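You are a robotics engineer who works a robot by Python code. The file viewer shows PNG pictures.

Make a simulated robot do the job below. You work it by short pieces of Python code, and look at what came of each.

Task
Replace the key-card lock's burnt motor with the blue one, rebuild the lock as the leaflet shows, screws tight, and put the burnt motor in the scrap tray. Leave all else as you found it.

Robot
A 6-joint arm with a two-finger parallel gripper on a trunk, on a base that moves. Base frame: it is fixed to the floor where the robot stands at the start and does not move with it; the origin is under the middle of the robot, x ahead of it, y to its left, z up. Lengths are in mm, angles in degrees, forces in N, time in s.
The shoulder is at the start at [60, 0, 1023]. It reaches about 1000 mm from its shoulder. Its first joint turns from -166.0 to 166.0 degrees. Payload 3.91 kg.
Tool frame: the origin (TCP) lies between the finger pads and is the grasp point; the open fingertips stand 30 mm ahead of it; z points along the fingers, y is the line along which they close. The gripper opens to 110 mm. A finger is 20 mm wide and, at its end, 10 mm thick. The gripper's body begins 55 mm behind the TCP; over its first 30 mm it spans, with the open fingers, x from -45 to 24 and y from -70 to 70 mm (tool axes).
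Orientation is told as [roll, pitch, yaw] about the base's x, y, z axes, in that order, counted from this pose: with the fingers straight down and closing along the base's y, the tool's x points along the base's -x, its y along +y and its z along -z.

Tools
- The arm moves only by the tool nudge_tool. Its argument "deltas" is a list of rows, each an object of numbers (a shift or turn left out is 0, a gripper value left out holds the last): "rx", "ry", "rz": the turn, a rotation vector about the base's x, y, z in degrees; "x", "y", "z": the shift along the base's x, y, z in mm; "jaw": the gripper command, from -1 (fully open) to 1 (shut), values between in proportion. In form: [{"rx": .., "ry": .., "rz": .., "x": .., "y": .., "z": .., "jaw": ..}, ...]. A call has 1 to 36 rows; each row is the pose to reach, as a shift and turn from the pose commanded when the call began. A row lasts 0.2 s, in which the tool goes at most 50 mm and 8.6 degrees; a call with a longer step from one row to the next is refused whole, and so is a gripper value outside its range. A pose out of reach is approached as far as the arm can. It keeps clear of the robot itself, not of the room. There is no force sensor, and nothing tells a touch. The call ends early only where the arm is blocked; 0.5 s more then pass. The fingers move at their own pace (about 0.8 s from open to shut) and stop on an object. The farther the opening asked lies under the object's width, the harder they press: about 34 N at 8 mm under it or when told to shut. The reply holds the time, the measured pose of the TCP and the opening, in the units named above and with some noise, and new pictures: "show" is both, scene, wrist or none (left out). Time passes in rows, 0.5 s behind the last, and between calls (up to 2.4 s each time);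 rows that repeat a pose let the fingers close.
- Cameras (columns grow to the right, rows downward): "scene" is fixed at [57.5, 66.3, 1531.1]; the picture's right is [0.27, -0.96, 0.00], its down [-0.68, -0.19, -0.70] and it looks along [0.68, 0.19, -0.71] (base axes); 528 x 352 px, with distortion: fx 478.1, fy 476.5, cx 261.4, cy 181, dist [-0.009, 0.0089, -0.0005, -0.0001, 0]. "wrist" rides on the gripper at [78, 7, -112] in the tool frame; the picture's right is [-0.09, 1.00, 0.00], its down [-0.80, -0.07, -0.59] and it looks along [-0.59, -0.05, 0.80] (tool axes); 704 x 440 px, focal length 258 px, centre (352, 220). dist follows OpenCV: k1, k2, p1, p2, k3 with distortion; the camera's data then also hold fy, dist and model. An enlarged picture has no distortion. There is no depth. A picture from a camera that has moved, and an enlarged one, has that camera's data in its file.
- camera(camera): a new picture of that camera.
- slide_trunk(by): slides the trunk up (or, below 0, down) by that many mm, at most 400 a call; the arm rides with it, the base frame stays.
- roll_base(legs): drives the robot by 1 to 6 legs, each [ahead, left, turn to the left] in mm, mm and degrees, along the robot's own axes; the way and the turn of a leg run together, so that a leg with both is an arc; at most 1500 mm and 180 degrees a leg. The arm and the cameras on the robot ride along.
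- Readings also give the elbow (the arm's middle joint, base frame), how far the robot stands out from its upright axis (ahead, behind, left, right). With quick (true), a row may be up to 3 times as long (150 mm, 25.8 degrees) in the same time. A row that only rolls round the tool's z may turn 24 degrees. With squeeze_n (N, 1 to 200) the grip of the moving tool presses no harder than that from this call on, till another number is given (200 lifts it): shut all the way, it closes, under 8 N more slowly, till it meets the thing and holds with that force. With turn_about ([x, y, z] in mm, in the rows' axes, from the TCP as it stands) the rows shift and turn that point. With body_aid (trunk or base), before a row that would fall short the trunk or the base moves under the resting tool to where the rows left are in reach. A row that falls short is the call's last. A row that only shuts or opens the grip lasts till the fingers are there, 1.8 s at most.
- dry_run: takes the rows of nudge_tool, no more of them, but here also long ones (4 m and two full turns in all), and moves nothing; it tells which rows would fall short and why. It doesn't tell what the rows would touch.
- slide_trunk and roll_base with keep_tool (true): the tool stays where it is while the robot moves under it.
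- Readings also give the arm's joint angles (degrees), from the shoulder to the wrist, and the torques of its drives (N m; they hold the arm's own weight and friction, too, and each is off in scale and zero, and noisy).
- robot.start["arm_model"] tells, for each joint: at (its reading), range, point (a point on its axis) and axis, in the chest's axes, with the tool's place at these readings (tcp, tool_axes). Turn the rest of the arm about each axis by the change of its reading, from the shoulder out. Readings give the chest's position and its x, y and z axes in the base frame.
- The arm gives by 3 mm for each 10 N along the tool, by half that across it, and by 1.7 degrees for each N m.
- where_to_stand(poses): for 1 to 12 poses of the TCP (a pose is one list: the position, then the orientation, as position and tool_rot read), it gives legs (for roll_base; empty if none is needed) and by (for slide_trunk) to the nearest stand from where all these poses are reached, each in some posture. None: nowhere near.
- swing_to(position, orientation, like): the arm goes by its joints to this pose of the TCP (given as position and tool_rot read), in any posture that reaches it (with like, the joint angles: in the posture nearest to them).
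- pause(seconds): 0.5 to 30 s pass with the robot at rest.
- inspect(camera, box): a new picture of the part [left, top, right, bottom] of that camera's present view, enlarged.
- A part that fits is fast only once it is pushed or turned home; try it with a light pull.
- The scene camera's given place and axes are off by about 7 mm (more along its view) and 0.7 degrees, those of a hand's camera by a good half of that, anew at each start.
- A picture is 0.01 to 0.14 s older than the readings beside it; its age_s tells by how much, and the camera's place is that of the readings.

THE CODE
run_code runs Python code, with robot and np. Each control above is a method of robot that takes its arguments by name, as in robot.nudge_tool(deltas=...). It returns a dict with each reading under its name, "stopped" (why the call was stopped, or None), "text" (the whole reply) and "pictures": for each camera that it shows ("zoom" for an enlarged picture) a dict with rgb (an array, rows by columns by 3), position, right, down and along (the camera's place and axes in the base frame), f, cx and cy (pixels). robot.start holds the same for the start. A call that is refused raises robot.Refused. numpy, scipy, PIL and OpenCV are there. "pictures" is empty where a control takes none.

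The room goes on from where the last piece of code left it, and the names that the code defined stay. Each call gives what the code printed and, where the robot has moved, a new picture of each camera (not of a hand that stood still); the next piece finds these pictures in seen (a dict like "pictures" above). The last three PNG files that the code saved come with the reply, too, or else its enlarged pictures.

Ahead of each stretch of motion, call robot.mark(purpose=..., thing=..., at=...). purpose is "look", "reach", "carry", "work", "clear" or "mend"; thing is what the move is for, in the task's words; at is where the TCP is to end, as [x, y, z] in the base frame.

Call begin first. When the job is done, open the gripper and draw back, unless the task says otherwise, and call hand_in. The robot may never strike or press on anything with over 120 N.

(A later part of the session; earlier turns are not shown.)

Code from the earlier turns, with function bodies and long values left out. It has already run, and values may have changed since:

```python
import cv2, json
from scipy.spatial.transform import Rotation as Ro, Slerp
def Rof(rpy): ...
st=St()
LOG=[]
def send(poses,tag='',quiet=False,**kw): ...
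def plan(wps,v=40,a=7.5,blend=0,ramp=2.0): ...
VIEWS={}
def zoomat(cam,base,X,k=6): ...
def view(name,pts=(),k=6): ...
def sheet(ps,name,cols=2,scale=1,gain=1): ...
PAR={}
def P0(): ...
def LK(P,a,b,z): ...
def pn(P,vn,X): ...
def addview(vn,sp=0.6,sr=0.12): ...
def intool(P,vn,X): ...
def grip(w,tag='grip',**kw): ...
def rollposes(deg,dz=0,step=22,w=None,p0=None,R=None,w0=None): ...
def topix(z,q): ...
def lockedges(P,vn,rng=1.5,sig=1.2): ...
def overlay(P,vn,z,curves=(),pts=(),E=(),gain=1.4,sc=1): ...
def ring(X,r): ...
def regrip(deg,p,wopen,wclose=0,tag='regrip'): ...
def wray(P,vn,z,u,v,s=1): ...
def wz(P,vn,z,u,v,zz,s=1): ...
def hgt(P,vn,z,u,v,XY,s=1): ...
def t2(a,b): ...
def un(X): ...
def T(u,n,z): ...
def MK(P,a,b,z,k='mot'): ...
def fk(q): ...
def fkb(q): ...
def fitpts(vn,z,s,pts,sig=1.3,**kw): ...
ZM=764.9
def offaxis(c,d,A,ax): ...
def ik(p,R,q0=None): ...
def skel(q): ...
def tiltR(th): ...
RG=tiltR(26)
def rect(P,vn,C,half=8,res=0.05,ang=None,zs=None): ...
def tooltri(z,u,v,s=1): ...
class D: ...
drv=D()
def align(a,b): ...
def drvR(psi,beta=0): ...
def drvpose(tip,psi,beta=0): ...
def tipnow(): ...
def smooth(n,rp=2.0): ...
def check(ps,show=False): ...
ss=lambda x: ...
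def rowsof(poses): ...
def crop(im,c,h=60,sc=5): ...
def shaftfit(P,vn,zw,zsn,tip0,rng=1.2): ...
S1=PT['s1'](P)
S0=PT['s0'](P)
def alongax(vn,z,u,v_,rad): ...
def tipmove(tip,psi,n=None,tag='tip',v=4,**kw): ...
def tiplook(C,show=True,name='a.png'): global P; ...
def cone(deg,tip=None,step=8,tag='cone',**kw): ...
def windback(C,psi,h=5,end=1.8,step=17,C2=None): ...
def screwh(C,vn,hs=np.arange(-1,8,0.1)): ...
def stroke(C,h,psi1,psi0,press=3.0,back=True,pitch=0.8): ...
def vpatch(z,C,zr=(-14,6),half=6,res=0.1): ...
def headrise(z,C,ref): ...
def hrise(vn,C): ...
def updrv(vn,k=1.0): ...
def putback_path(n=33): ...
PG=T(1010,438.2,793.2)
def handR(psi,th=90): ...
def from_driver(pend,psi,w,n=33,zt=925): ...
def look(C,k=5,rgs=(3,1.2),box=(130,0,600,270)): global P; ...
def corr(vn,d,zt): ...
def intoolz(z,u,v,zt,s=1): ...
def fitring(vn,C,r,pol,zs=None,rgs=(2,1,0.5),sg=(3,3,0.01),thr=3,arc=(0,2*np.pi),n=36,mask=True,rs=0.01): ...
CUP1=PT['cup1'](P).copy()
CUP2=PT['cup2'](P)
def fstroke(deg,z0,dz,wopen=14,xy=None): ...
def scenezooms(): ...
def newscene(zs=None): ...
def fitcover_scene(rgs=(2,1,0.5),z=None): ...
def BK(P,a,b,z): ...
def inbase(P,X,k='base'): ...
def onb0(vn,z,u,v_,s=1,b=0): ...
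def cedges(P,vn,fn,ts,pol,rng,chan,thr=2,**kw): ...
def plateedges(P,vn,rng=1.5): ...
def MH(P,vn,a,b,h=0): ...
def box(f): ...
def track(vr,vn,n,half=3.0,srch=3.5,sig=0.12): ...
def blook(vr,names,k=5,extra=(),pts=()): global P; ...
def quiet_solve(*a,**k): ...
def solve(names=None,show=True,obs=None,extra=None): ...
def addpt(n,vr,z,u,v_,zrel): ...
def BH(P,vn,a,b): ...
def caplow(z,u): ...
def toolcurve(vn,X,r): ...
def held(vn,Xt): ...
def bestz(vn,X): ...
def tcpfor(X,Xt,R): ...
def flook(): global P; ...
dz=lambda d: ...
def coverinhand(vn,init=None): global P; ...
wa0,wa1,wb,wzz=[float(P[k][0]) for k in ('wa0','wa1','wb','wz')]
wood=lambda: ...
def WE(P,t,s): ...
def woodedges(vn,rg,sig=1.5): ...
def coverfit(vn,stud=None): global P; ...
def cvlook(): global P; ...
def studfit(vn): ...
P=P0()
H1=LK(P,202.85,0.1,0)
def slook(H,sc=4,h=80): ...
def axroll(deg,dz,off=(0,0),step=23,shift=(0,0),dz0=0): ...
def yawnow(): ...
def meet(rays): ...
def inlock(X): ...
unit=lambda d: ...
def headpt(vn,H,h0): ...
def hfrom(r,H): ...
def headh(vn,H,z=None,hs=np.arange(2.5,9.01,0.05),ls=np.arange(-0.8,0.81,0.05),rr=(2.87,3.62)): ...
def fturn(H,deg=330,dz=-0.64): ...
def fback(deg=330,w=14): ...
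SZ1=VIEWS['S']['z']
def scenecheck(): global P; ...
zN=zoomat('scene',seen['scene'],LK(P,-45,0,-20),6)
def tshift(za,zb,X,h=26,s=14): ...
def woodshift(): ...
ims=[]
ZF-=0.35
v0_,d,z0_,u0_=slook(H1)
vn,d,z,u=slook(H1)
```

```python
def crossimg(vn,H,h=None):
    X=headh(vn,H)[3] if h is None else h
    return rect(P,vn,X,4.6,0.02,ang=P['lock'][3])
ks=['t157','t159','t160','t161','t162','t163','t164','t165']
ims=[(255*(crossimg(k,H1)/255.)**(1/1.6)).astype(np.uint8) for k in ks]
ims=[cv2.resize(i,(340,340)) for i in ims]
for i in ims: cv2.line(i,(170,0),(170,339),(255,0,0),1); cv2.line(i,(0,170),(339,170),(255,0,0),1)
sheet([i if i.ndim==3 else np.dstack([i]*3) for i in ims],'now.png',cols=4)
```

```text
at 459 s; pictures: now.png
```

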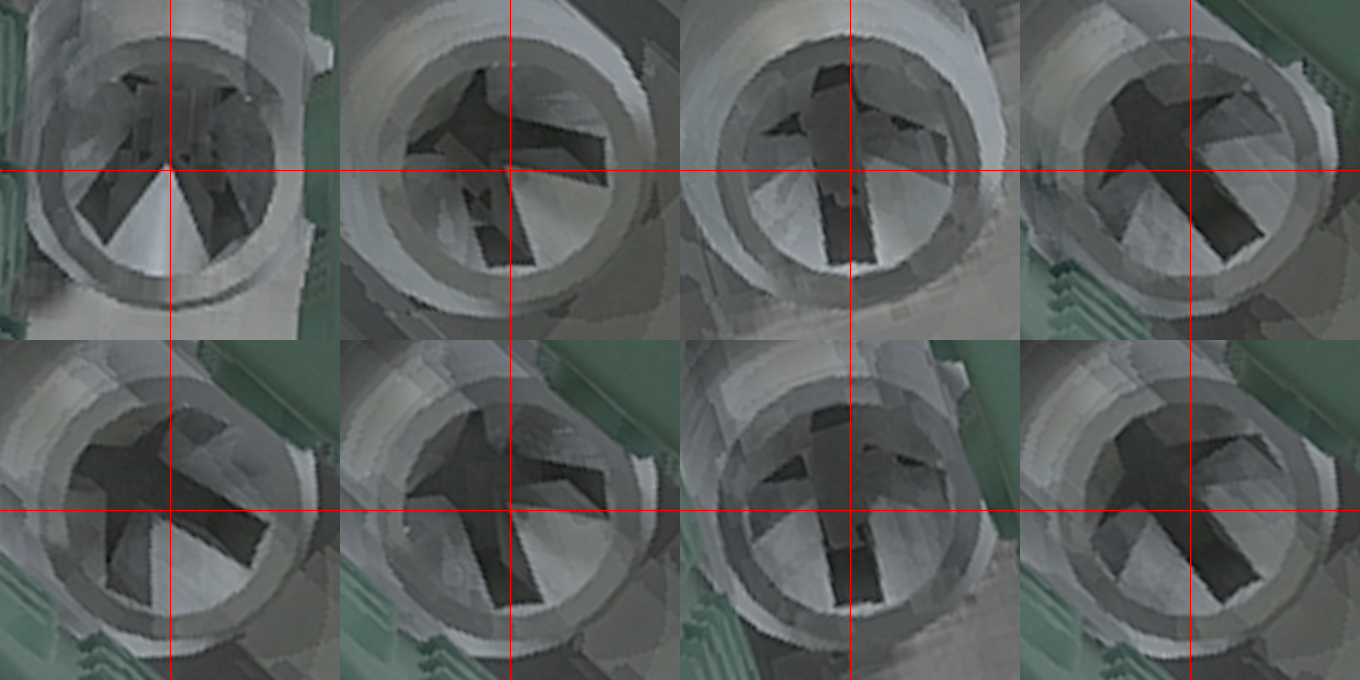

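```python
robot.mark(purpose='clear',thing='first screw',at=list(map(float,st.p+[0,0,25])))
send([(st.p,st.R,16)],'open',squeeze_n=200,quiet=True)
robot.mark(purpose='reach',thing='second screw in its cup',at=list(map(float,np.r_[CUP2[:2],803.0])))
H2=np.r_[CUP2[:2]+[0.1,0.0],815.7]
wps=[(st.p+[0,0,22],-60,18,12),(H2+[-45,18,52],100,22,44),(H2+[0,0,22],108,22,26),(H2,108,22,12)]
ps=plan(wps,blend=0.8,a=8); check(ps); send(ps,'screw2')
v=view('sc2',[CUP2+[0,0,4],CUP1],6); addview('sc2',1.2,.2); P=P0(); z=v['z'][0]
u=topix(z,pn(P,'sc2',CUP2)); print(u)
sheet([crop(overlay(P,'sc2',z,c_,gain=2),u,85,4) for c_ in ([],[ring(CUP2,5.8),ring(np.r_[CUP2[:2],ZM],5.8),ring(CUP2+[0,0,3.3],3.62)])],'now.png',cols=2)
print(headh('sc2',CUP2,hs=np.arange(1,6,0.05),ls=np.arange(-1.5,1.5,.05)))
```

```text
rows 28 max step [25.1  8. ] qmin [-42.39  34.91   0.    81.83   0.12  36.88 -75.59] qmax [ 27.07  54.21   0.   108.02   0.18  46.33 166.54] max dq [ 3.65  2.43  0.    2.71  0.01  1.35 11.62]
screw2 t 466.0 cmd [1201.91   -1.59  815.7 ] rpy [-0.1, -0.1, 107.8] dp [ 0.29 -1.61 -0.5 ] dr [ 0.13 -0.06 -0.2 ] w 21.7 q [27.0, 53.9, 0.0, 82.4, 0.1, 43.6, -75.2] tau [0.69, -20.34, -1.16, -6.51, -1.0, -0.35, 0.1] 
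   EXTRA joints allow a turn about the tool's z of [240.0, -90.0]
[350.07 188.29]
(np.float64(4.25), np.float64(1.05), 1.72, array([1200.78,   -1.83,  777.61]))
at 466 s; pictures: scene, wrist, now.png
```

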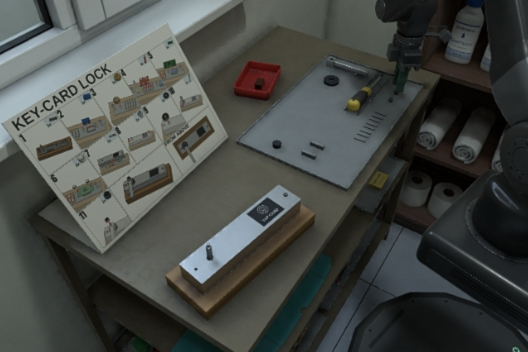

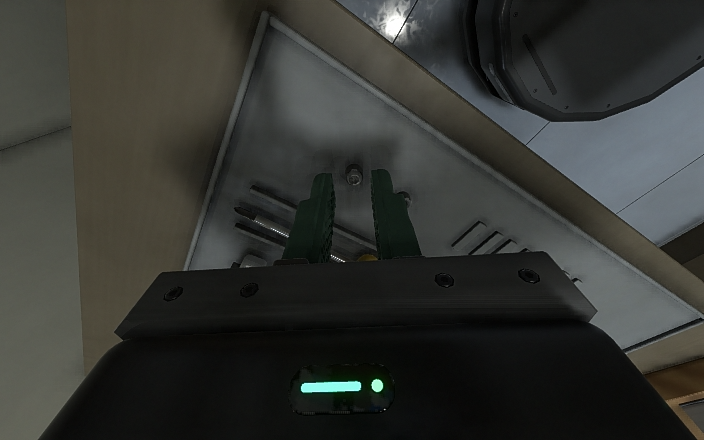

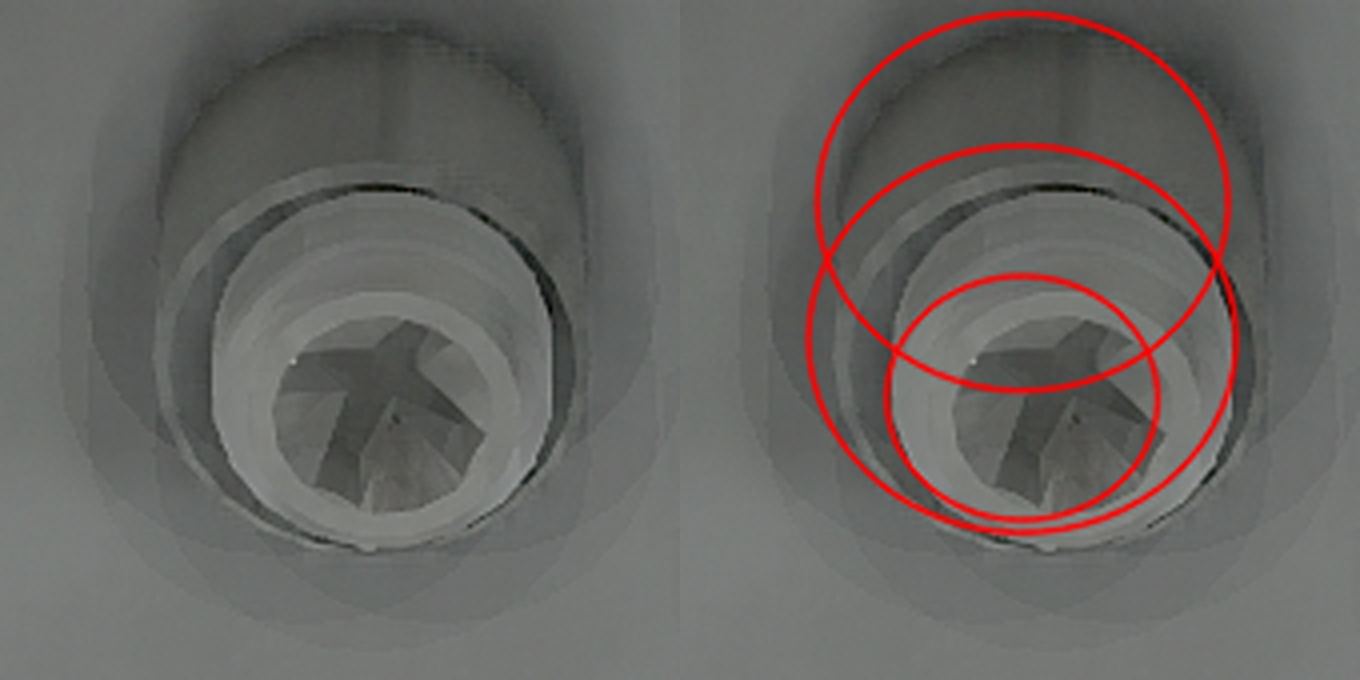

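```python
Hh=wz(P,'sc2',z,u[0]+(378-340)/4,u[1]+(415-340)/4,CUP2[2]+3.3+0.6); print(intool(P,'sc2',Hh))
G=Hh.copy(); G[2]=CUP2[2]+30-0.1
send([(G+[0,0,h],st.R,w_) for h,w_ in ((10,14),(7,10.8),(5,10.8),(3,10.8),(1.2,10.8),(0,10.8))],'down')
v=view('sc2b',[CUP2+[0,0,4]],6); addview('sc2b',1.2,.2); P=P0(); zb=v['z'][0]
grip(0)
v=view('sc2c',[CUP2+[0,0,4]],6); addview('sc2c',1.2,.2); P=P0(); zc=v['z'][0]
sheet([crop(overlay(P,k,z_,[],gain=2),topix(z_,pn(P,k,CUP2)),110,3) for k,z_ in (('sc2b',zb),('sc2c',zc))],'now.png',cols=2)
```

```text
[-0.35  1.09 38.44]
down t 467.5 cmd [1200.76   -1.6   803.26] rpy [-0.2, -0.1, 107.8] dp [ 0.64 -1.6   2.34] dr [ 0.16 -0.16 -0.2 ] w 10.3 q [26.9, 54.9, 0.0, 82.7, 0.1, 42.2, -75.2] tau [0.24, -19.04, -0.87, -5.02, -0.62, 0.31, 0.09] 
   EXTRA joints allow a turn about the tool's z of [240.0, -90.0]
grip t 468.0 cmd [1200.76   -1.6   803.26] rpy [-0.2, -0.1, 107.8] dp [ 0.24 -1.6   2.34] dr [ 0.16 -0.16 -0.2 ] w 7.9 q [26.9, 54.9, 0.0, 82.7, 0.1, 42.2, -75.2] tau [0.29, -17.71, -0.82, -5.5, -0.58, 0.01, 0.04] 
   EXTRA joints allow a turn about the tool's z of [240.0, -90.0]
at 468 s; pictures: scene, wrist, now.png
```

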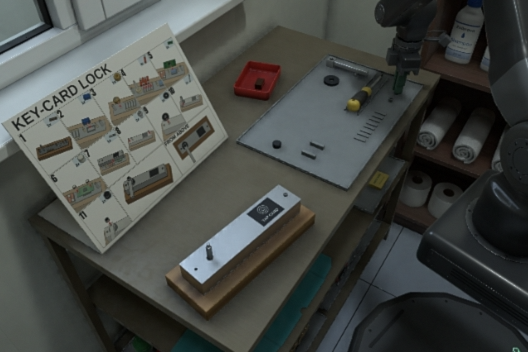

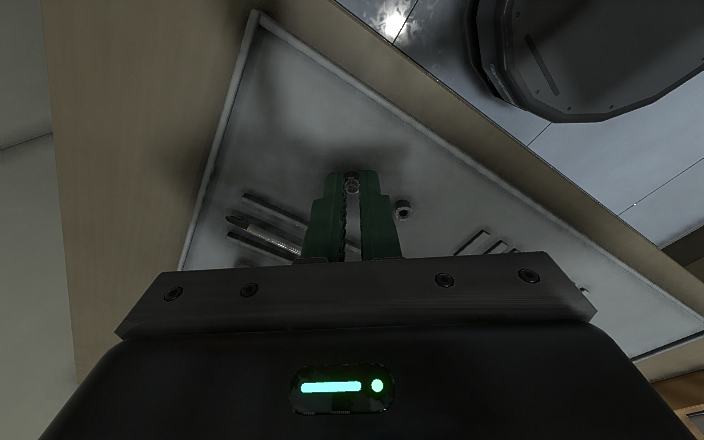

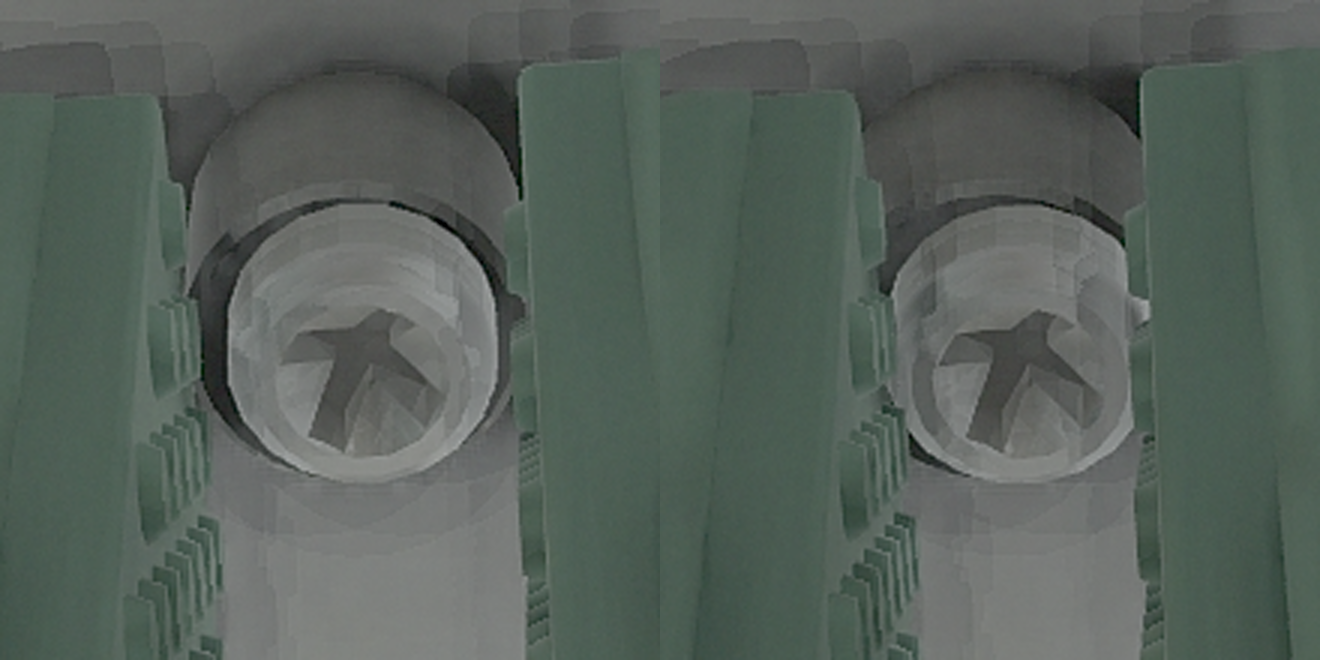

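```python
newscene(); P=fitcover_scene(z=833.06); SZ1=VIEWS['S']['z']
H1=LK(P,203.0,0.1,0); H0=LK(P,-33.1,0.2,0)
YI=275.; RI=Rof([0,0,YI]); ST=np.array([-0.6,0.0,26.0])
PH=tcpfor(H0,[ST[0],ST[1],41.5],RI); print(PH)
robot.mark(purpose='carry',thing='second screw to the near hole of the cover',at=list(map(float,PH-[0,0,8])))
wps=[(st.p+[0,0,16],None,0,8),(st.p+[-25,5,70],122,0,30),(PH+[60,-40,56],258,0,44),(PH+[-2,0,50],YI,0,25),(PH+[0,0,18],YI,0,16),(PH,YI,0,9)]
ps=plan(wps,blend=0.7,a=8); check(ps); print(np.round([inlock(p[0]) for p in ps[-12:]]).tolist()); send(ps,'carry')
vn,d=look(H0,6)
z=VIEWS[vn]['z'][0]; u=topix(z,pn(P,vn,st.p-[0,0,34]))
sheet([crop(overlay(P,vn,z,c_,gain=1.6),u,80,4) for c_ in ([],[toolcurve(vn,ST,3.62),toolcurve(vn,ST+[0,0,4],4.5),toolcurve(vn,ST+[0,0,11.5],2.1),ring(H0,3)])],'now.png',cols=2)
```

```text
cover [513.51 282.4  833.06 -27.37] vs start [ 0.31  0.64  0.   -0.29] [40, 12, 40, 12, 8, 8, 8, 8] 0.01
[484.15 298.39 874.56]
rows 30 max step [40.1  8. ] qmin [ -60.64   32.15    0.     71.44    0.06   40.32 -154.96] qmax [ 27.01  55.27   0.   106.77   0.16  60.43 -75.34] max dq [5.9  3.47 0.   4.65 0.01 2.48 6.21]
[[159.0, 4.0, 87.0], [119.0, 0.0, 91.0], [79.0, -3.0, 94.0], [42.0, -6.0, 96.0], [14.0, -5.0, 96.0], [-11.0, -3.0, 94.0], [-30.0, -1.0, 89.0], [-34.0, 0.0, 75.0], [-34.0, 1.0, 61.0], [-33.0, 1.0, 50.0], [-33.0, 1.0, 44.0], [-33.0, 1.0, 42.0]]
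carry t 475.1 cmd [484.15 298.39 874.56] rpy [0.1, 0.2, -85.0] dp [-0.25  0.51  1.04] dr [ 0.21 -0.08 -0.  ] w 7.9 q [-60.7, 51.8, 0.0, 72.9, 0.0, 55.1, -154.8] tau [0.28, -21.4, -0.77, -8.65, -1.04, -0.45, 0.08] 
   EXTRA joints allow a turn about the tool's z of [320.0, -10.0]
t166 hand delta [-0.57  0.12 -0.51  0.04  0.02  0.21] n [7, 30, 7, 3, 2] target in tool [-0.8   0.57 40.99]
at 475 s; pictures: scene, wrist, now.png
```

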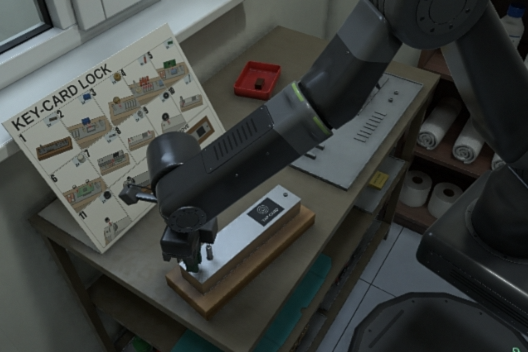

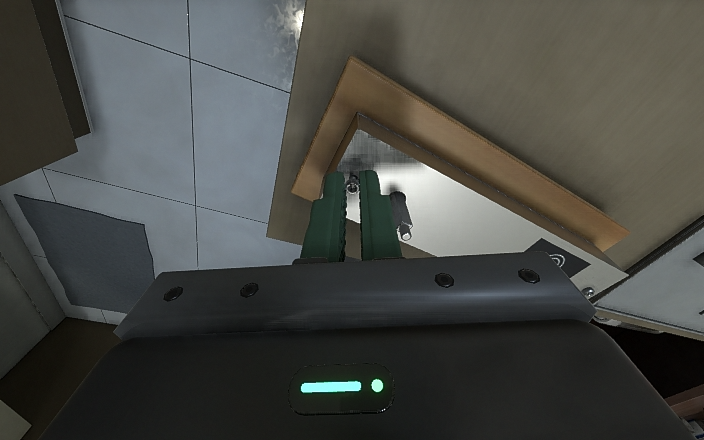

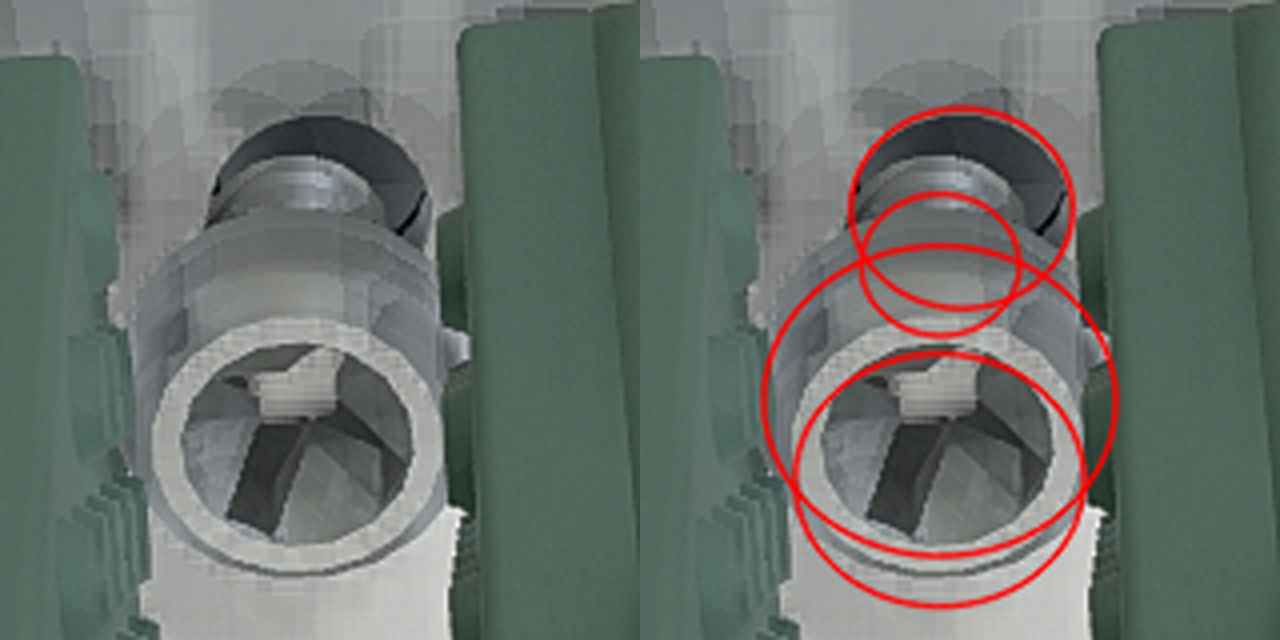

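```python
ST=np.array([0.45,-0.08,26.0]); dd=np.array([-0.95,0.55,40.99])
PI=st.p+st.R@(dd-[ST[0],ST[1],ST[2]+7.0]); print(PI)
send([(PI+[0,0,h],st.R,0) for h in (7.4,6.3,4.2,2,0.4,-0.2)],'insert')
vn,d,z,u=slook(H0); print(headh(vn,H0)[:3])
sheet([crop(overlay(P,vn,z,c_,gain=1.6),u,80,4) for c_ in ([],[toolcurve(vn,ST,3.62),ring(H0,3)])],'now.png',cols=2)
```

```text
[484.9  297.05 866.57]
insert t 476.3 cmd [484.9  297.05 866.37] rpy [0.1, 0.2, -85.0] dp [-0.1  -0.15  1.03] dr [ 0.21 -0.08 -0.  ] w 7.9 q [-60.7, 52.4, 0.0, 73.2, -0.1, 54.2, -154.8] tau [0.73, -21.31, -1.1, -8.8, -1.06, -0.29, 0.05] 
   EXTRA joints allow a turn about the tool's z of [320.0, -10.0]
t167 hand delta [-0.63  0.21 -0.05  0.04  0.01  0.25] n [5, 28, 7, 1, 1] target in tool [ 0.51 -0.01 33.26]
(np.float64(7.4), np.float64(0.05), 2.45)
at 476 s; pictures: scene, wrist, now.png
```

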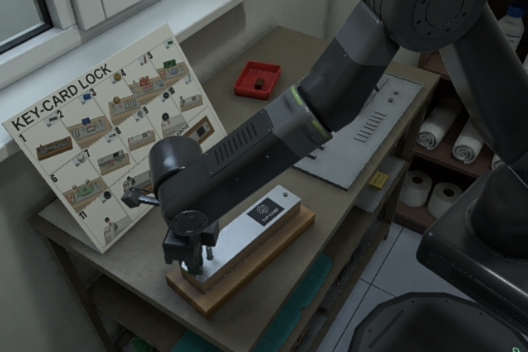

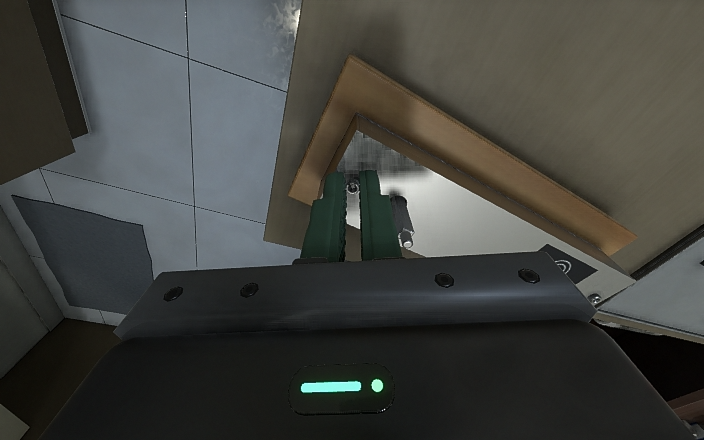

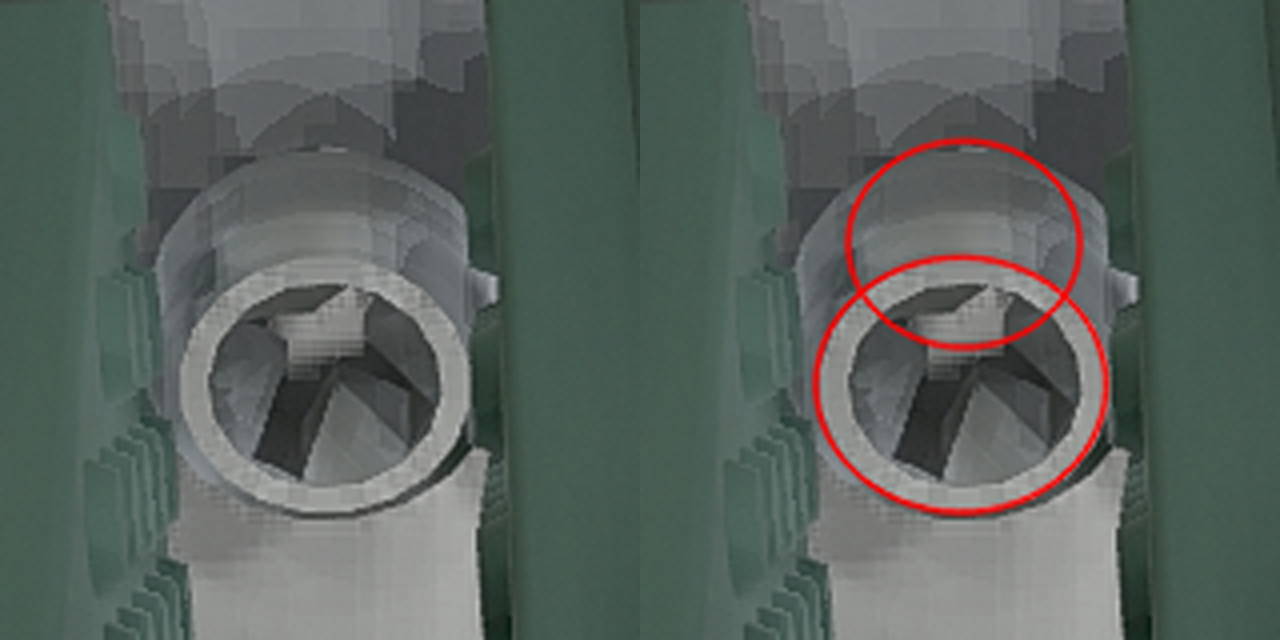

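```python
robot.mark(purpose='work',thing='second screw, run it in by the fingers',at=list(map(float,st.p)))
send(axroll(-320,-0.62,(0.45,0.0),dz0=-0.8),'turn')
vn,d,z,u=slook(H0); print(headh(vn,H0)[:3])
sheet([crop(overlay(P,vn,z,[],gain=1.6),u,80,4),cv2.resize(crossimg(vn,H0),(640,640))],'now.png',cols=2)
```

```text
turn t 479.7 cmd [485.18 297.18 864.95] rpy [-0.1, -0.1, -45.1] dp [-0.38 -0.18  1.25] dr [-0.14  0.   -0.1 ] w 7.9 q [-60.7, 52.7, 0.0, 73.0, -0.1, 54.5, 165.4] tau [0.76, -21.98, -0.98, -10.96, -1.22, -1.14, 0.11] 
   EXTRA joints allow a turn about the tool's z of [0.0, -330.0]
t168 hand delta [-0.65  0.18  0.59 -0.02  0.02  0.09] n [2, 13, 12] target in tool [ 0.54  0.09 32.48]
(np.float64(6.75), np.float64(-0.05), 1.72)
at 480 s; pictures: scene, wrist, now.png
```

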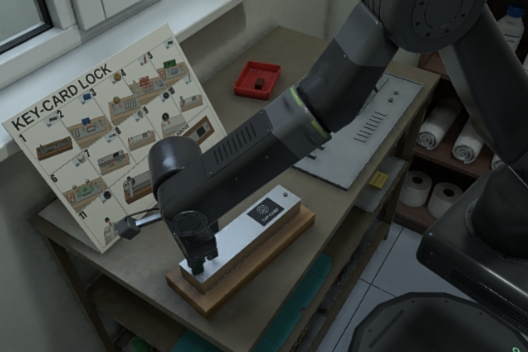

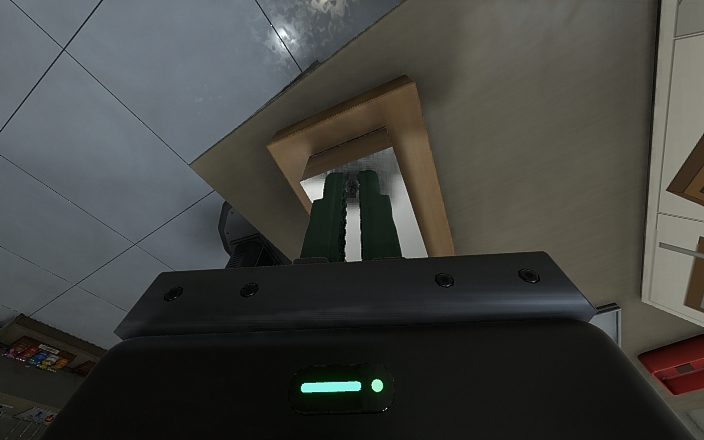

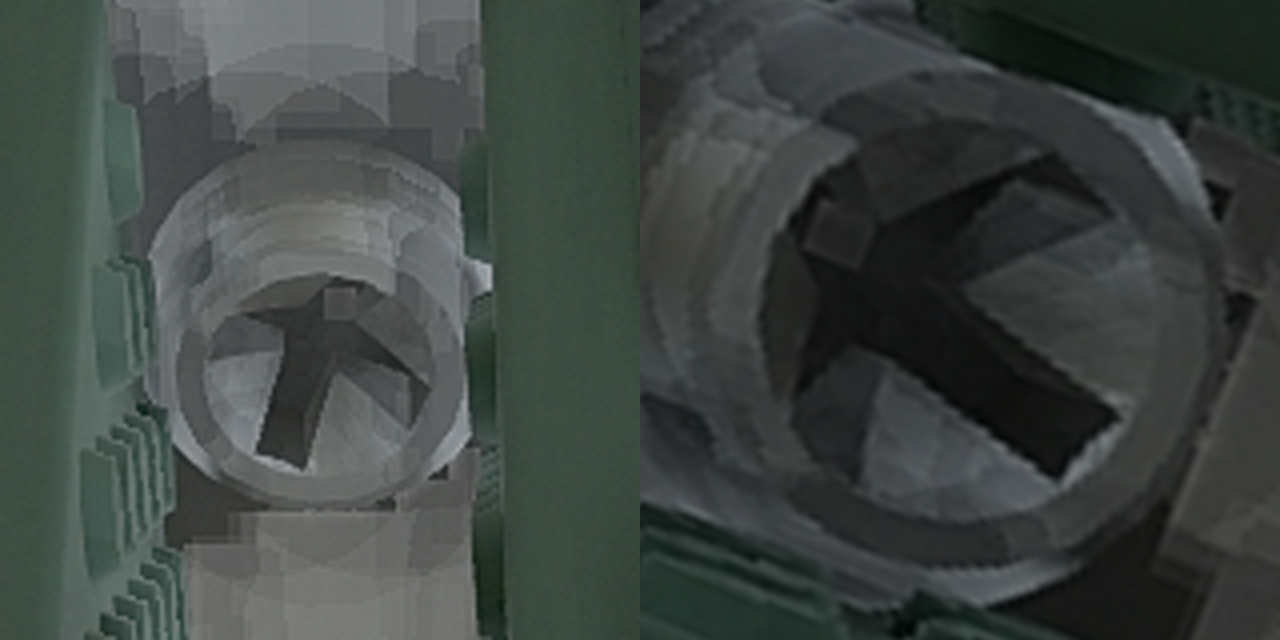

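```python
AXY=(st.p+st.R@np.array([0.5,0.05,0]))[:2]; ZF=st.p[2]
ims=[]
for i in range(3):
    if i==2: ZF-=0.2
    fback(330); vn,h,z,u=fturn(H0); ims.append(cv2.resize((255*(crossimg(vn,H0)/255.)**(1/1.8)).astype(np.uint8),(400,400)))
    if h<4.7: break
try: woodshift()
except Exception as e: print(e)
sheet(ims,'now.png',cols=3)
```

```text
t169 hand delta [-0.53 -0.03  0.64 -0.05  0.03  0.15] n [2, 13, 12] target in tool [ 0.28  0.13 31.89]
  w 7.8 7.8 tq 0.03 yaw -45.1 head (np.float64(6.0), np.float64(-0.05), 1.78)
t170 hand delta [-0.62  0.05 -0.44 -0.04  0.03  0.01] n [2, 13, 11] target in tool [ 0.15  0.11 30.81]
  w 7.8 7.8 tq 0.09 yaw -45.3 head (np.float64(5.25), np.float64(-0.1), 1.73)
t171 hand delta [-0.51  0.02  0.18 -0.01  0.01  0.43] n [2, 13, 12] target in tool [ 0.24  0.05 31.23]
  w 7.3 7.4 tq 0.04 yaw -45.0 head (np.float64(4.5), np.float64(-0.05), 1.69)
wood near [-0.17  0.91] wood far [-0.03 -0.06] cover near [0.17 0.67]
at 507 s; pictures: scene, wrist, now.png
```

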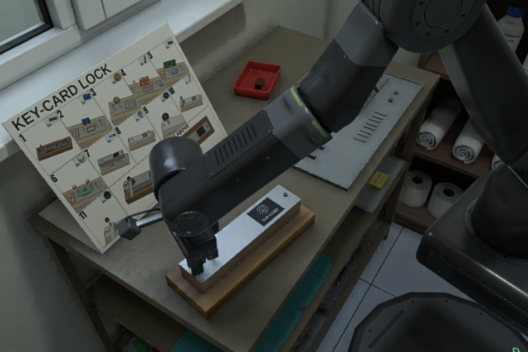

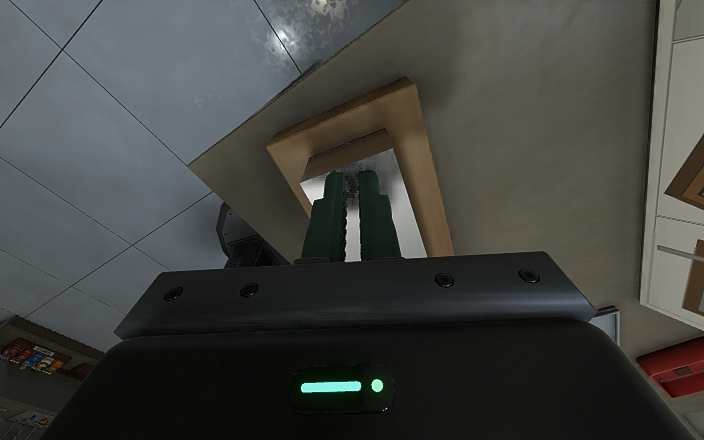

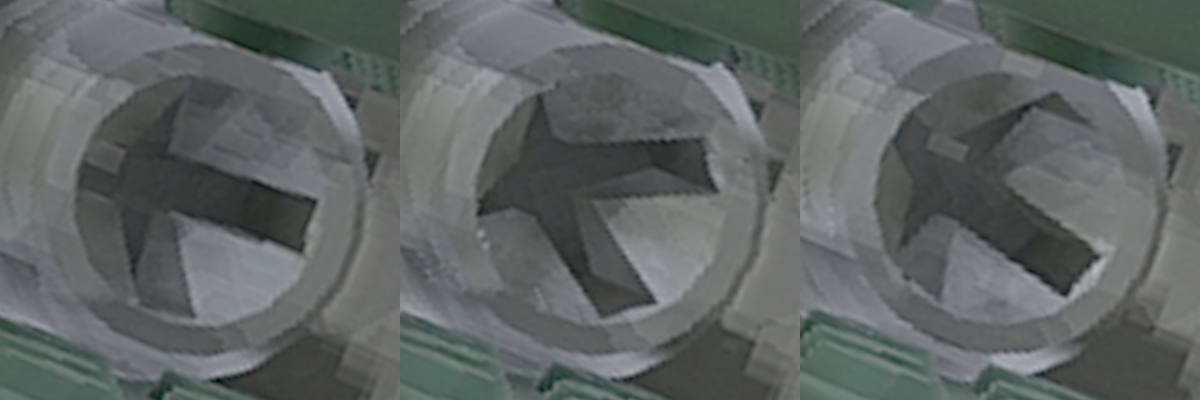

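```python
ZF-=0.15
fback(330)
send([(st.p,st.R,0)],'grip',squeeze_n=12,quiet=True)
v0_,d,z0_,u0_=slook(H0); print(headh(v0_,H0)[:3])
send(rollposes(-330,-0.4,23),'turn')
vn,d,z,u=slook(H0); print(headh(vn,H0)[:3])
try: woodshift()
except Exception as e: print(e)
ims=[cv2.resize((255*(crossimg(k,H0)/255.)**(1/1.8)).astype(np.uint8),(500,500)) for k in (v0_,vn)]
for i in ims: cv2.line(i,(250,0),(250,499),(255,0,0),1); cv2.line(i,(0,250),(499,250),(255,0,0),1)
sheet(ims,'now.png',cols=2)
```

```text
t172 hand delta [-0.64  0.16  0.18 -0.01  0.02  0.05] n [2, 21, 9] target in tool [ 0.07  0.01 31.72]
(np.float64(4.35), np.float64(0.05), 2.04)
turn t 516.7 cmd [484.86 297.57 864.2 ] rpy [0.0, -0.3, -44.9] dp [ 0.64 -1.17  1.1 ] dr [-0.21 -0.21  0.1 ] w 7.6 q [-60.6, 52.7, 0.0, 73.2, 0.1, 54.2, 165.0] tau [0.15, -20.75, -0.96, -8.8, -1.03, -0.06, 0.14] 
   EXTRA joints allow a turn about the tool's z of [0.0, -330.0]
t173 hand delta [ 0.19 -0.72  0.04 -0.08  0.03  0.37] n [2, 13, 12] target in tool [ 1.28  0.12 31.18]
(np.float64(4.3), np.float64(-0.1), 1.74)
wood near [-0.18  0.9 ] wood far [-0.01 -0.04] cover near [0.16 0.66]
at 517 s; pictures: scene, wrist, now.png
```

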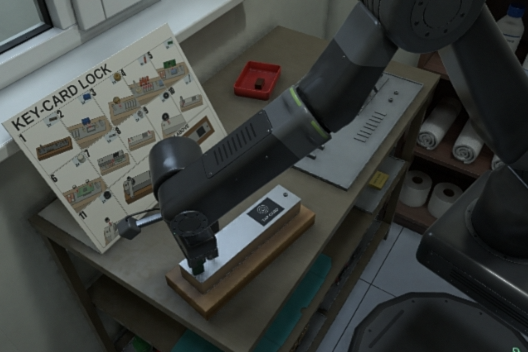

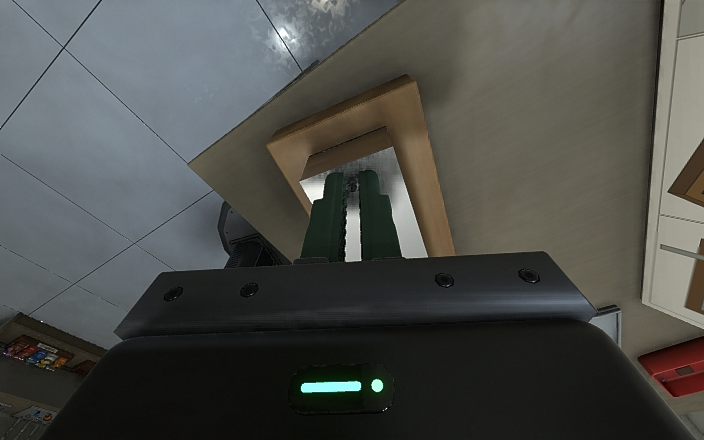

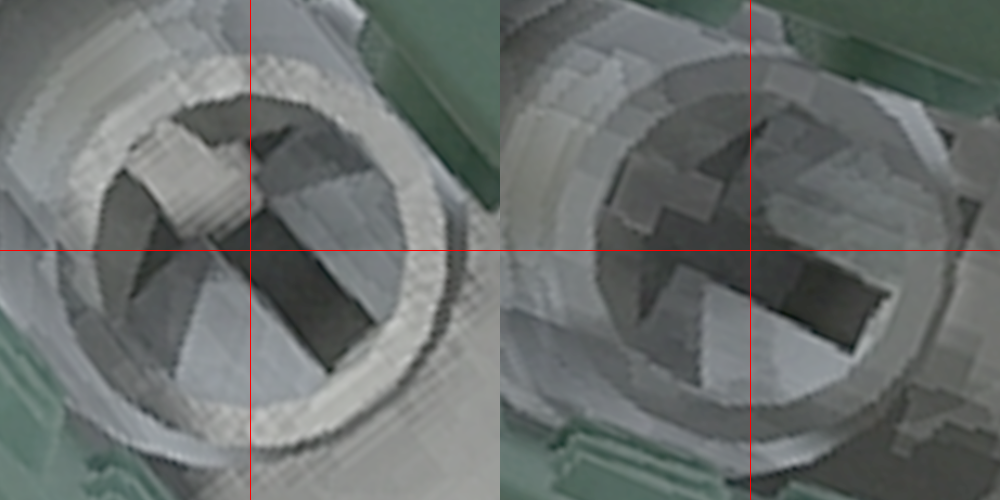

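```python
print({k:v for k,v in vars(drv).items()})
for i,l in enumerate(LOG[:60]):
    if i>=24: print(i,l[0],l[3]['time_s'],np.round(l[1],1),np.round(un(l[1]),1),l[3]['tool_rot'],l[3]['width'],l[3]['joint angles'][6],l[3]['joint torques'][4:])
```

```text
{'tip': array([ 64.2 ,  -1.3 , 179.15]), 'ax': array([ 0.38, -0.01,  0.92]), 'psi': 250}
24 adj 58.9 [511.7 282.2 865.8] [398.  427.9 865.8] [0.1, 0.1, 152.9] 58.3 -34.2 [-0.96, -0.12, 0.08]
25 grip 60.3 [511.7 282.2 865.8] [398.  427.9 865.8] [0.2, 0.4, 152.8] 42.8 -34.3 [-1.05, -0.26, 0.1]
26 lift 61.2 [511.7 282.2 871.8] [398.  427.9 871.8] [0.2, 0.4, 152.8] 42.8 -34.1 [-0.97, -0.09, 0.03]
27 carry 67.3 [1211.4  178.6  797.6] [1095.   548.   797.6] [0.0, 0.1, 161.4] 42.8 -115.5 [-1.05, -0.41, 0.08]
28 open 68.1 [1211.4  178.6  797.6] [1095.   548.   797.6] [0.1, 0.0, 161.8] 57.5 -115.9 [-1.01, -0.28, 0.07]
29 v24 71.4 [1079.3  106.5  812. ] [992.  438.3 812. ] [-0.7, 63.9, 161.2] 54.0 -10.2 [-0.33, 1.06, 0.05]
30 v25 72.9 [1098.1   99.9  793.4] [1012.   437.9  793.4] [0.5, 64.0, 162.3] 49.0 -9.0 [-0.38, 1.26, 0.08]
31 grip 74.6 [1098.1   99.9  793.4] [1012.   437.9  793.4] [0.2, 63.8, 162.0] 32.3 -8.9 [-0.27, 1.56, 0.08]
32 lift 76.1 [1098.1   99.9  823.4] [1012.   437.9  823.4] [0.2, 63.8, 161.9] 32.3 -11.9 [-0.28, 1.63, 0.09]
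33 v28 83.9 [ 683.9  197.1 1036.6] [ 588.1  400.9 1036.6] [-0.1, -22.9, -38.0] 32.3 150.4 [-1.46, 0.25, 0.03]
34 tip 84.9 [ 684.9  196.6 1026.9] [ 589.2  400.7 1026.9] [0.7, -22.5, -38.2] 32.6 151.2 [-1.4, 0.29, 0.1]
35 tip 86.0 [ 685.1  196.3 1019.1] [ 589.5  400.5 1019.1] [0.5, -22.5, -38.2] 32.6 151.1 [-0.53, -0.85, 0.09]
36 cone 88.5 [ 682.3  188.8 1019.1] [ 589.2  392.4 1019.1] [0.6, -22.7, 1.8] 32.6 122.8 [0.05, -0.76, 0.1]
37 cone 94.9 [ 701.3  198.8 1020.1] [ 604.1  407.9 1020.1] [0.5, -22.6, -128.2] 32.6 -141.5 [-0.63, -0.52, 0.06]
38 windback 100.2 [ 685.5  197.2 1027.5] [ 589.7  401.4 1027.5] [0.6, -22.5, -43.1] 32.6 154.6 [-1.29, 0.51, 0.06]
39 seat 101.3 [ 685.7  196.4 1021.1] [ 590.1  400.7 1021.1] [0.4, -22.5, -43.0] 32.6 154.4 [-1.03, -0.18, 0.08]
40 stroke 108.8 [ 701.3  198.8 1021.7] [ 604.1  407.9 1021.7] [0.5, -22.7, -128.1] 32.6 -141.8 [-1.14, -0.48, 0.17]
41 windback 114.1 [ 685.5  196.8 1028.8] [ 589.8  401.  1028.8] [0.3, -22.7, -43.2] 32.5 154.6 [-1.37, 0.28, 0.08]
42 seat 115.1 [ 685.9  197.  1021.9] [ 590.1  401.4 1021.9] [0.3, -22.7, -43.2] 32.5 154.5 [-0.69, -0.61, 0.1]
43 stroke 122.8 [ 701.3  198.8 1022.6] [ 604.1  407.9 1022.6] [0.6, -22.8, -128.5] 32.5 -141.4 [-1.2, -0.71, 0.05]
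44 windback 128.0 [ 685.4  196.7 1029.7] [ 589.7  400.9 1029.7] [0.3, -22.6, -41.2] 32.5 153.2 [-1.26, 0.46, 0.05]
45 seat 129.1 [ 687.2  195.6 1022. ] [ 591.7  400.4 1022. ] [0.5, -22.5, -41.3] 32.5 153.1 [-0.47, -0.59, 0.07]
46 stroke 136.7 [ 700.3  198.2 1022.6] [ 603.4  407.  1022.6] [0.4, -22.9, -128.2] 32.5 -141.6 [-0.8, -1.42, 0.07]
47 windback 142.0 [ 685.9  195.8 1030.2] [ 590.4  400.2 1030.2] [0.4, -22.7, -41.3] 32.5 153.3 [-1.27, 0.51, 0.11]
48 seat 142.9 [ 686.8  196.6 1023.1] [ 591.   401.3 1023.1] [0.5, -22.8, -41.3] 32.5 153.3 [-0.26, -0.98, 0.07]
49 stroke 150.5 [ 699.9  197.6 1023.6] [ 603.2  406.3 1023.6] [0.5, -22.9, -128.3] 32.5 -141.5 [-1.14, -0.95, 0.06]
50 tip 151.6 [ 699.9  197.6 1032.6] [ 603.2  406.3 1032.6] [0.8, -22.5, -128.4] 32.4 -141.0 [-0.79, 0.39, 0.07]
51 near 157.3 [ 478.1  288.9 1030.6] [ 364.   423.8 1030.6] [0.4, -22.7, 49.8] 32.4 90.0 [-1.6, -0.22, 0.1]
52 stroke 163.8 [ 486.9  306.  1022.6] [ 367.   442.8 1022.6] [0.6, -23.0, -110.3] 32.4 -135.9 [-1.18, -1.14, 0.1]
53 putback 172.0 [1096.3  100.8  815.2] [1010.   438.2  815.2] [0.0, 63.9, 161.7] 32.4 -10.8 [-0.25, 1.5, 0.03]
54 down 173.4 [1096.3  100.8  792.7] [1010.   438.2  792.7] [0.1, 64.0, 161.9] 32.4 -8.8 [-0.35, 0.34, 0.11]
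55 open 174.2 [1096.3  100.8  792.7] [1010.   438.2  792.7] [0.2, 64.0, 162.0] 48.0 -8.8 [-0.22, 1.13, 0.05]
56 v32 182.4 [693.9 189.4 875.1] [600.  396.6 875.1] [-0.2, -0.2, -67.9] 23.2 169.7 [-0.77, -0.39, 0.08]
57 down 183.7 [693.5 188.7 864.4] [599.9 395.8 864.4] [-0.2, -0.3, -67.9] 18.2 169.9 [-0.79, -0.38, 0.09]
58 grip 184.5 [693.5 188.7 864.4] [599.9 395.8 864.4] [0.0, 0.2, -67.9] 7.7 170.0 [-0.62, -0.16, 0.07]
59 roll 188.3 [693.5 188.7 866.6] [599.9 395.8 866.6] [0.2, 0.0, -93.8] 7.7 -163.5 [-0.8, -0.19, 0.11]
at 517 s; pictures: none, as the robot has not moved
```

```python
print(ss(0.3),RG,Ro.from_matrix(handR(161.8,26).T@RG).magnitude(),PG,S0,S1)
print([(k,v['r']['time_s'],len(v['z'])) for k,v in VIEWS.items() if 'r' in v and 70<v['r']['time_s']<175])
sheet([VIEWS['v25']['base'],VIEWS['v28']['base'],zoomat('scene',seen['scene'],T(1100,438,785),6)]+VIEWS['v25']['z'][:1],'now.png',cols=2,gain=1.3)
```

```text
0.216 [[ 0.42 -0.31  0.85]
 [-0.14 -0.95 -0.28]
 [ 0.9   0.   -0.44]] 1.4410838450286016e-16 [1096.34  100.82  793.2 ] [483.76 296.81 837.01] [693.87 189.38 837.01]
[('v24', 71.4, 12), ('v25', 72.9, 3), ('v26', 74.6, 3), ('v27', 76.1, 3), ('v28', 83.9, 11), ('t101', 84.9, 8), ('t102', 86.0, 8), ('t103', 88.5, 8), ('t104', 94.9, 8), ('t105', 100.2, 8), ('t106', 108.8, 8), ('t107', 114.1, 8), ('t108', 122.8, 8), ('t109', 128.0, 8), ('t110', 136.7, 8), ('t111', 142.0, 8), ('t112', 150.5, 8), ('t113', 151.6, 8), ('t114', 157.3, 8), ('t115', 163.8, 8), ('v30', 172.0, 2), ('v31', 174.2, 2)]
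at 517 s; pictures: now.png
```

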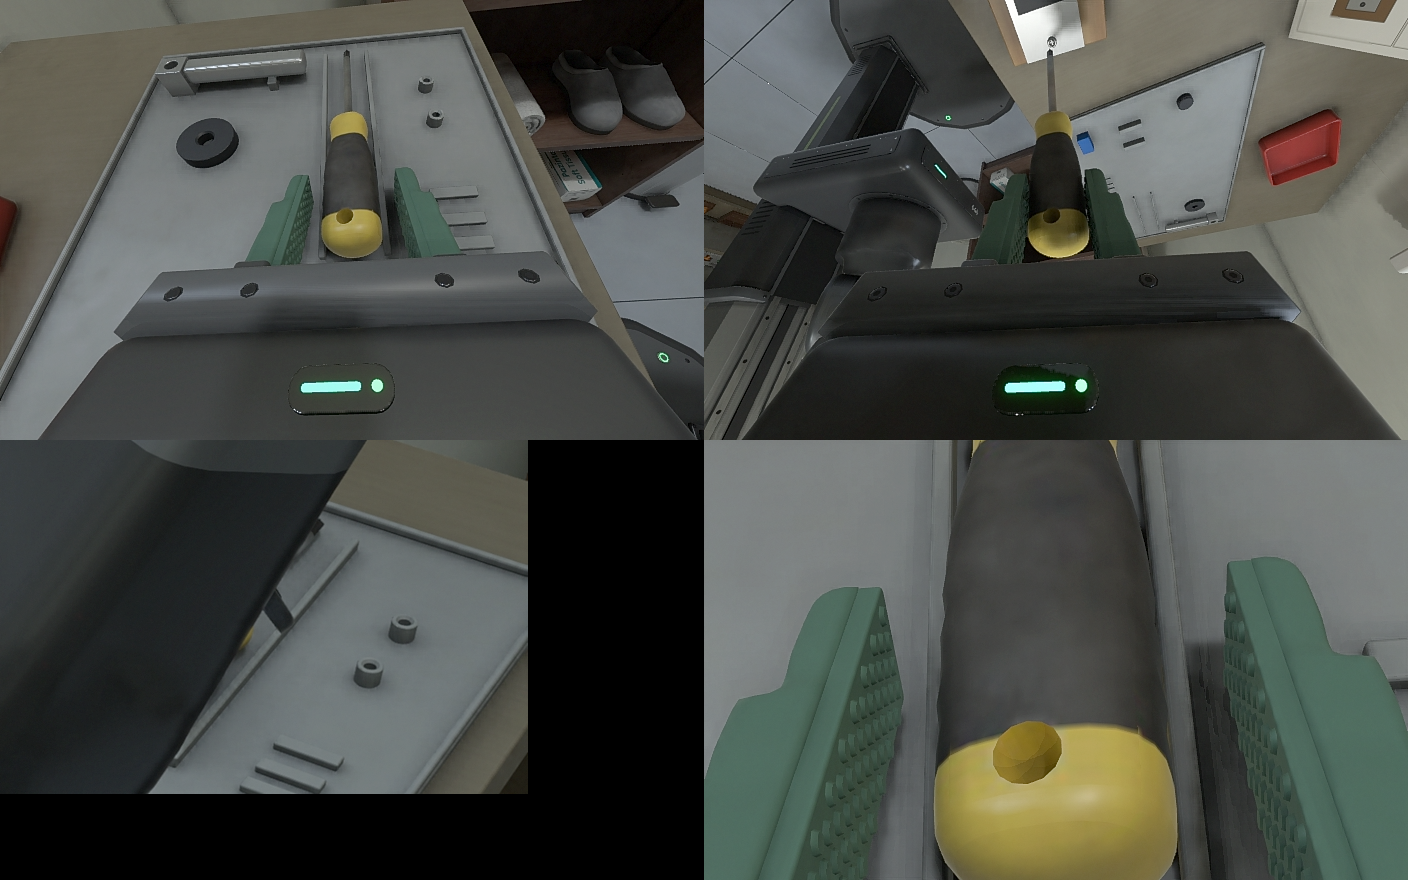

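```python
PRE=T(992,438.3,812)
def to_driver(n=31,zt=935):
    p0=st.p.copy(); psi0=yawnow(); ps=[(p0+[0,0,h],Rof([0,0,psi0+k]),14) for h,k in ((4,0),(14,1),(29,4),(45,9))]
    p0=ps[-1][0]; psi0+=9
    for s in smooth(n+1,2.5)[1:]:
        p=p0+(PRE-p0)*ss((s-0.02)/0.9); p[2]=p0[2]+(zt-p0[2])*np.sin(np.clip(s/0.2,0,1)*np.pi/2)+(PRE[2]-zt)*ss((s-0.5)/0.5)
        ps.append((p,handR(psi0+(161.8-psi0)*(1.2*s-0.2*s*s),90-64*s**2),14+40*ss((s-0.15)/0.5)))
    return ps
ps=to_driver(); check(ps)
print(np.round([np.r_[un(p[0]),p[2]] for p in ps]).astype(int).tolist())
print(robot.dry_run(deltas=rowsof(ps))['text'][:600])
```

```text
rows 35 max step [35.2  7.8] qmin [-60.53  37.57   0.    71.58 -92.67  54.54 -33.61] qmax [ -4.86  64.15   0.   106.4    8.03  72.96 165.07] max dq [ 3.85  2.06  0.    2.72  9.26  2.54 11.16]
[[368, 434, 868, 14], [368, 434, 878, 14], [368, 434, 893, 14], [368, 434, 909, 14], [368, 434, 915, 14], [371, 434, 921, 14], [379, 434, 926, 14], [392, 434, 931, 14], [409, 434, 934, 14], [429, 435, 935, 15], [453, 435, 935, 17], [479, 435, 935, 19], [508, 435, 935, 22], [539, 435, 935, 26], [572, 435, 935, 30], [606, 436, 935, 34], [641, 436, 935, 38], [676, 436, 935, 42], [711, 436, 935, 45], [746, 437, 933, 49], [780, 437, 929, 51], [813, 437, 922, 53], [844, 437, 913, 54], [874, 438, 902, 54], [901, 438, 890, 54], [925, 438, 878, 54], [946, 438, 866, 54], [964, 438, 854, 54], [978, 438, 842, 54], [987, 438, 832, 54], [992, 438, 823, 54], [992, 438, 817, 54], [992, 438, 813, 54], [992, 438, 812, 54], [992, 438, 812, 54]]
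every row is in reach
at 517 s; pictures: scene, wrist
```

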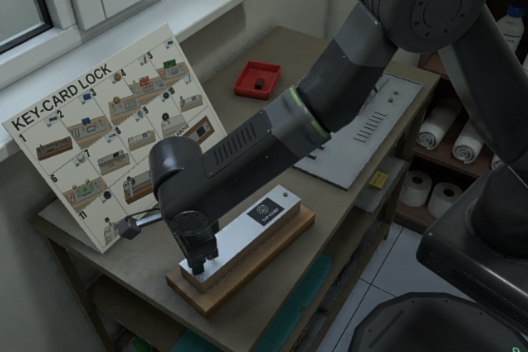

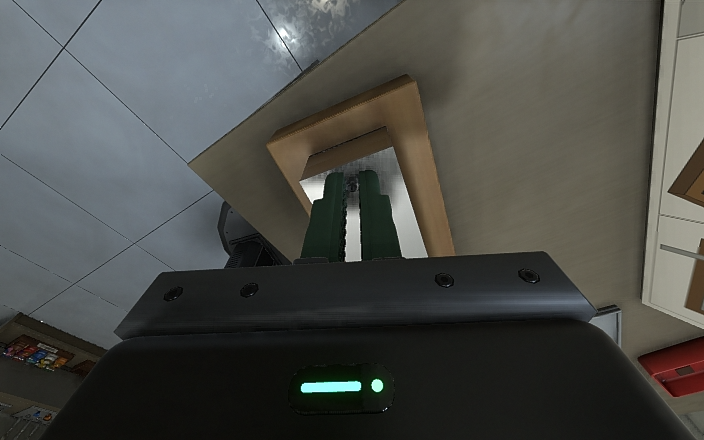

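```python
robot.mark(purpose='clear',thing='second screw',at=list(map(float,st.p+[0,0,45])))
send([(st.p,st.R,14)],'open',squeeze_n=200,quiet=True)
robot.mark(purpose='reach',thing='screwdriver',at=list(map(float,T(1012,437.9,793.4))))
send(to_driver(),'pre')
v=view('d0',[T(1015,438,790),T(1195,438,771)],5)
a=VIEWS['v24']['base']['rgb']; b=v['base']['rgb']
za=[z for z in VIEWS['v24']['z']]
def same(z): 
    bs=VIEWS['v24']['base']; k=z['f']/258.; return k
sheet([a[:280,150:560],b[:280,150:560]],'now.png',cols=2,gain=1.3,scale=1.7)
print(VIEWS['v24']['r']['position'],VIEWS['v24']['r']['tool_rot'])
```

```text
pre t 525.2 cmd [1079.27  106.54  812.  ] rpy [0.1, 64.1, 161.7] dp [ 0.03 -1.74  2.1 ] dr [-0.07 -0.08 -0.19] w 53.8 q [-5.1, 63.9, 0.0, 106.8, -92.4, 63.3, -10.3] tau [0.27, -19.12, -0.62, -1.9, -0.22, 1.25, 0.1] 
   EXTRA joints allow a turn about the tool's z of [180.0, -160.0]
[1079.4, 107.6, 815.6] [-0.7, 63.9, 161.2]
at 525 s; pictures: scene, wrist, now.png
```

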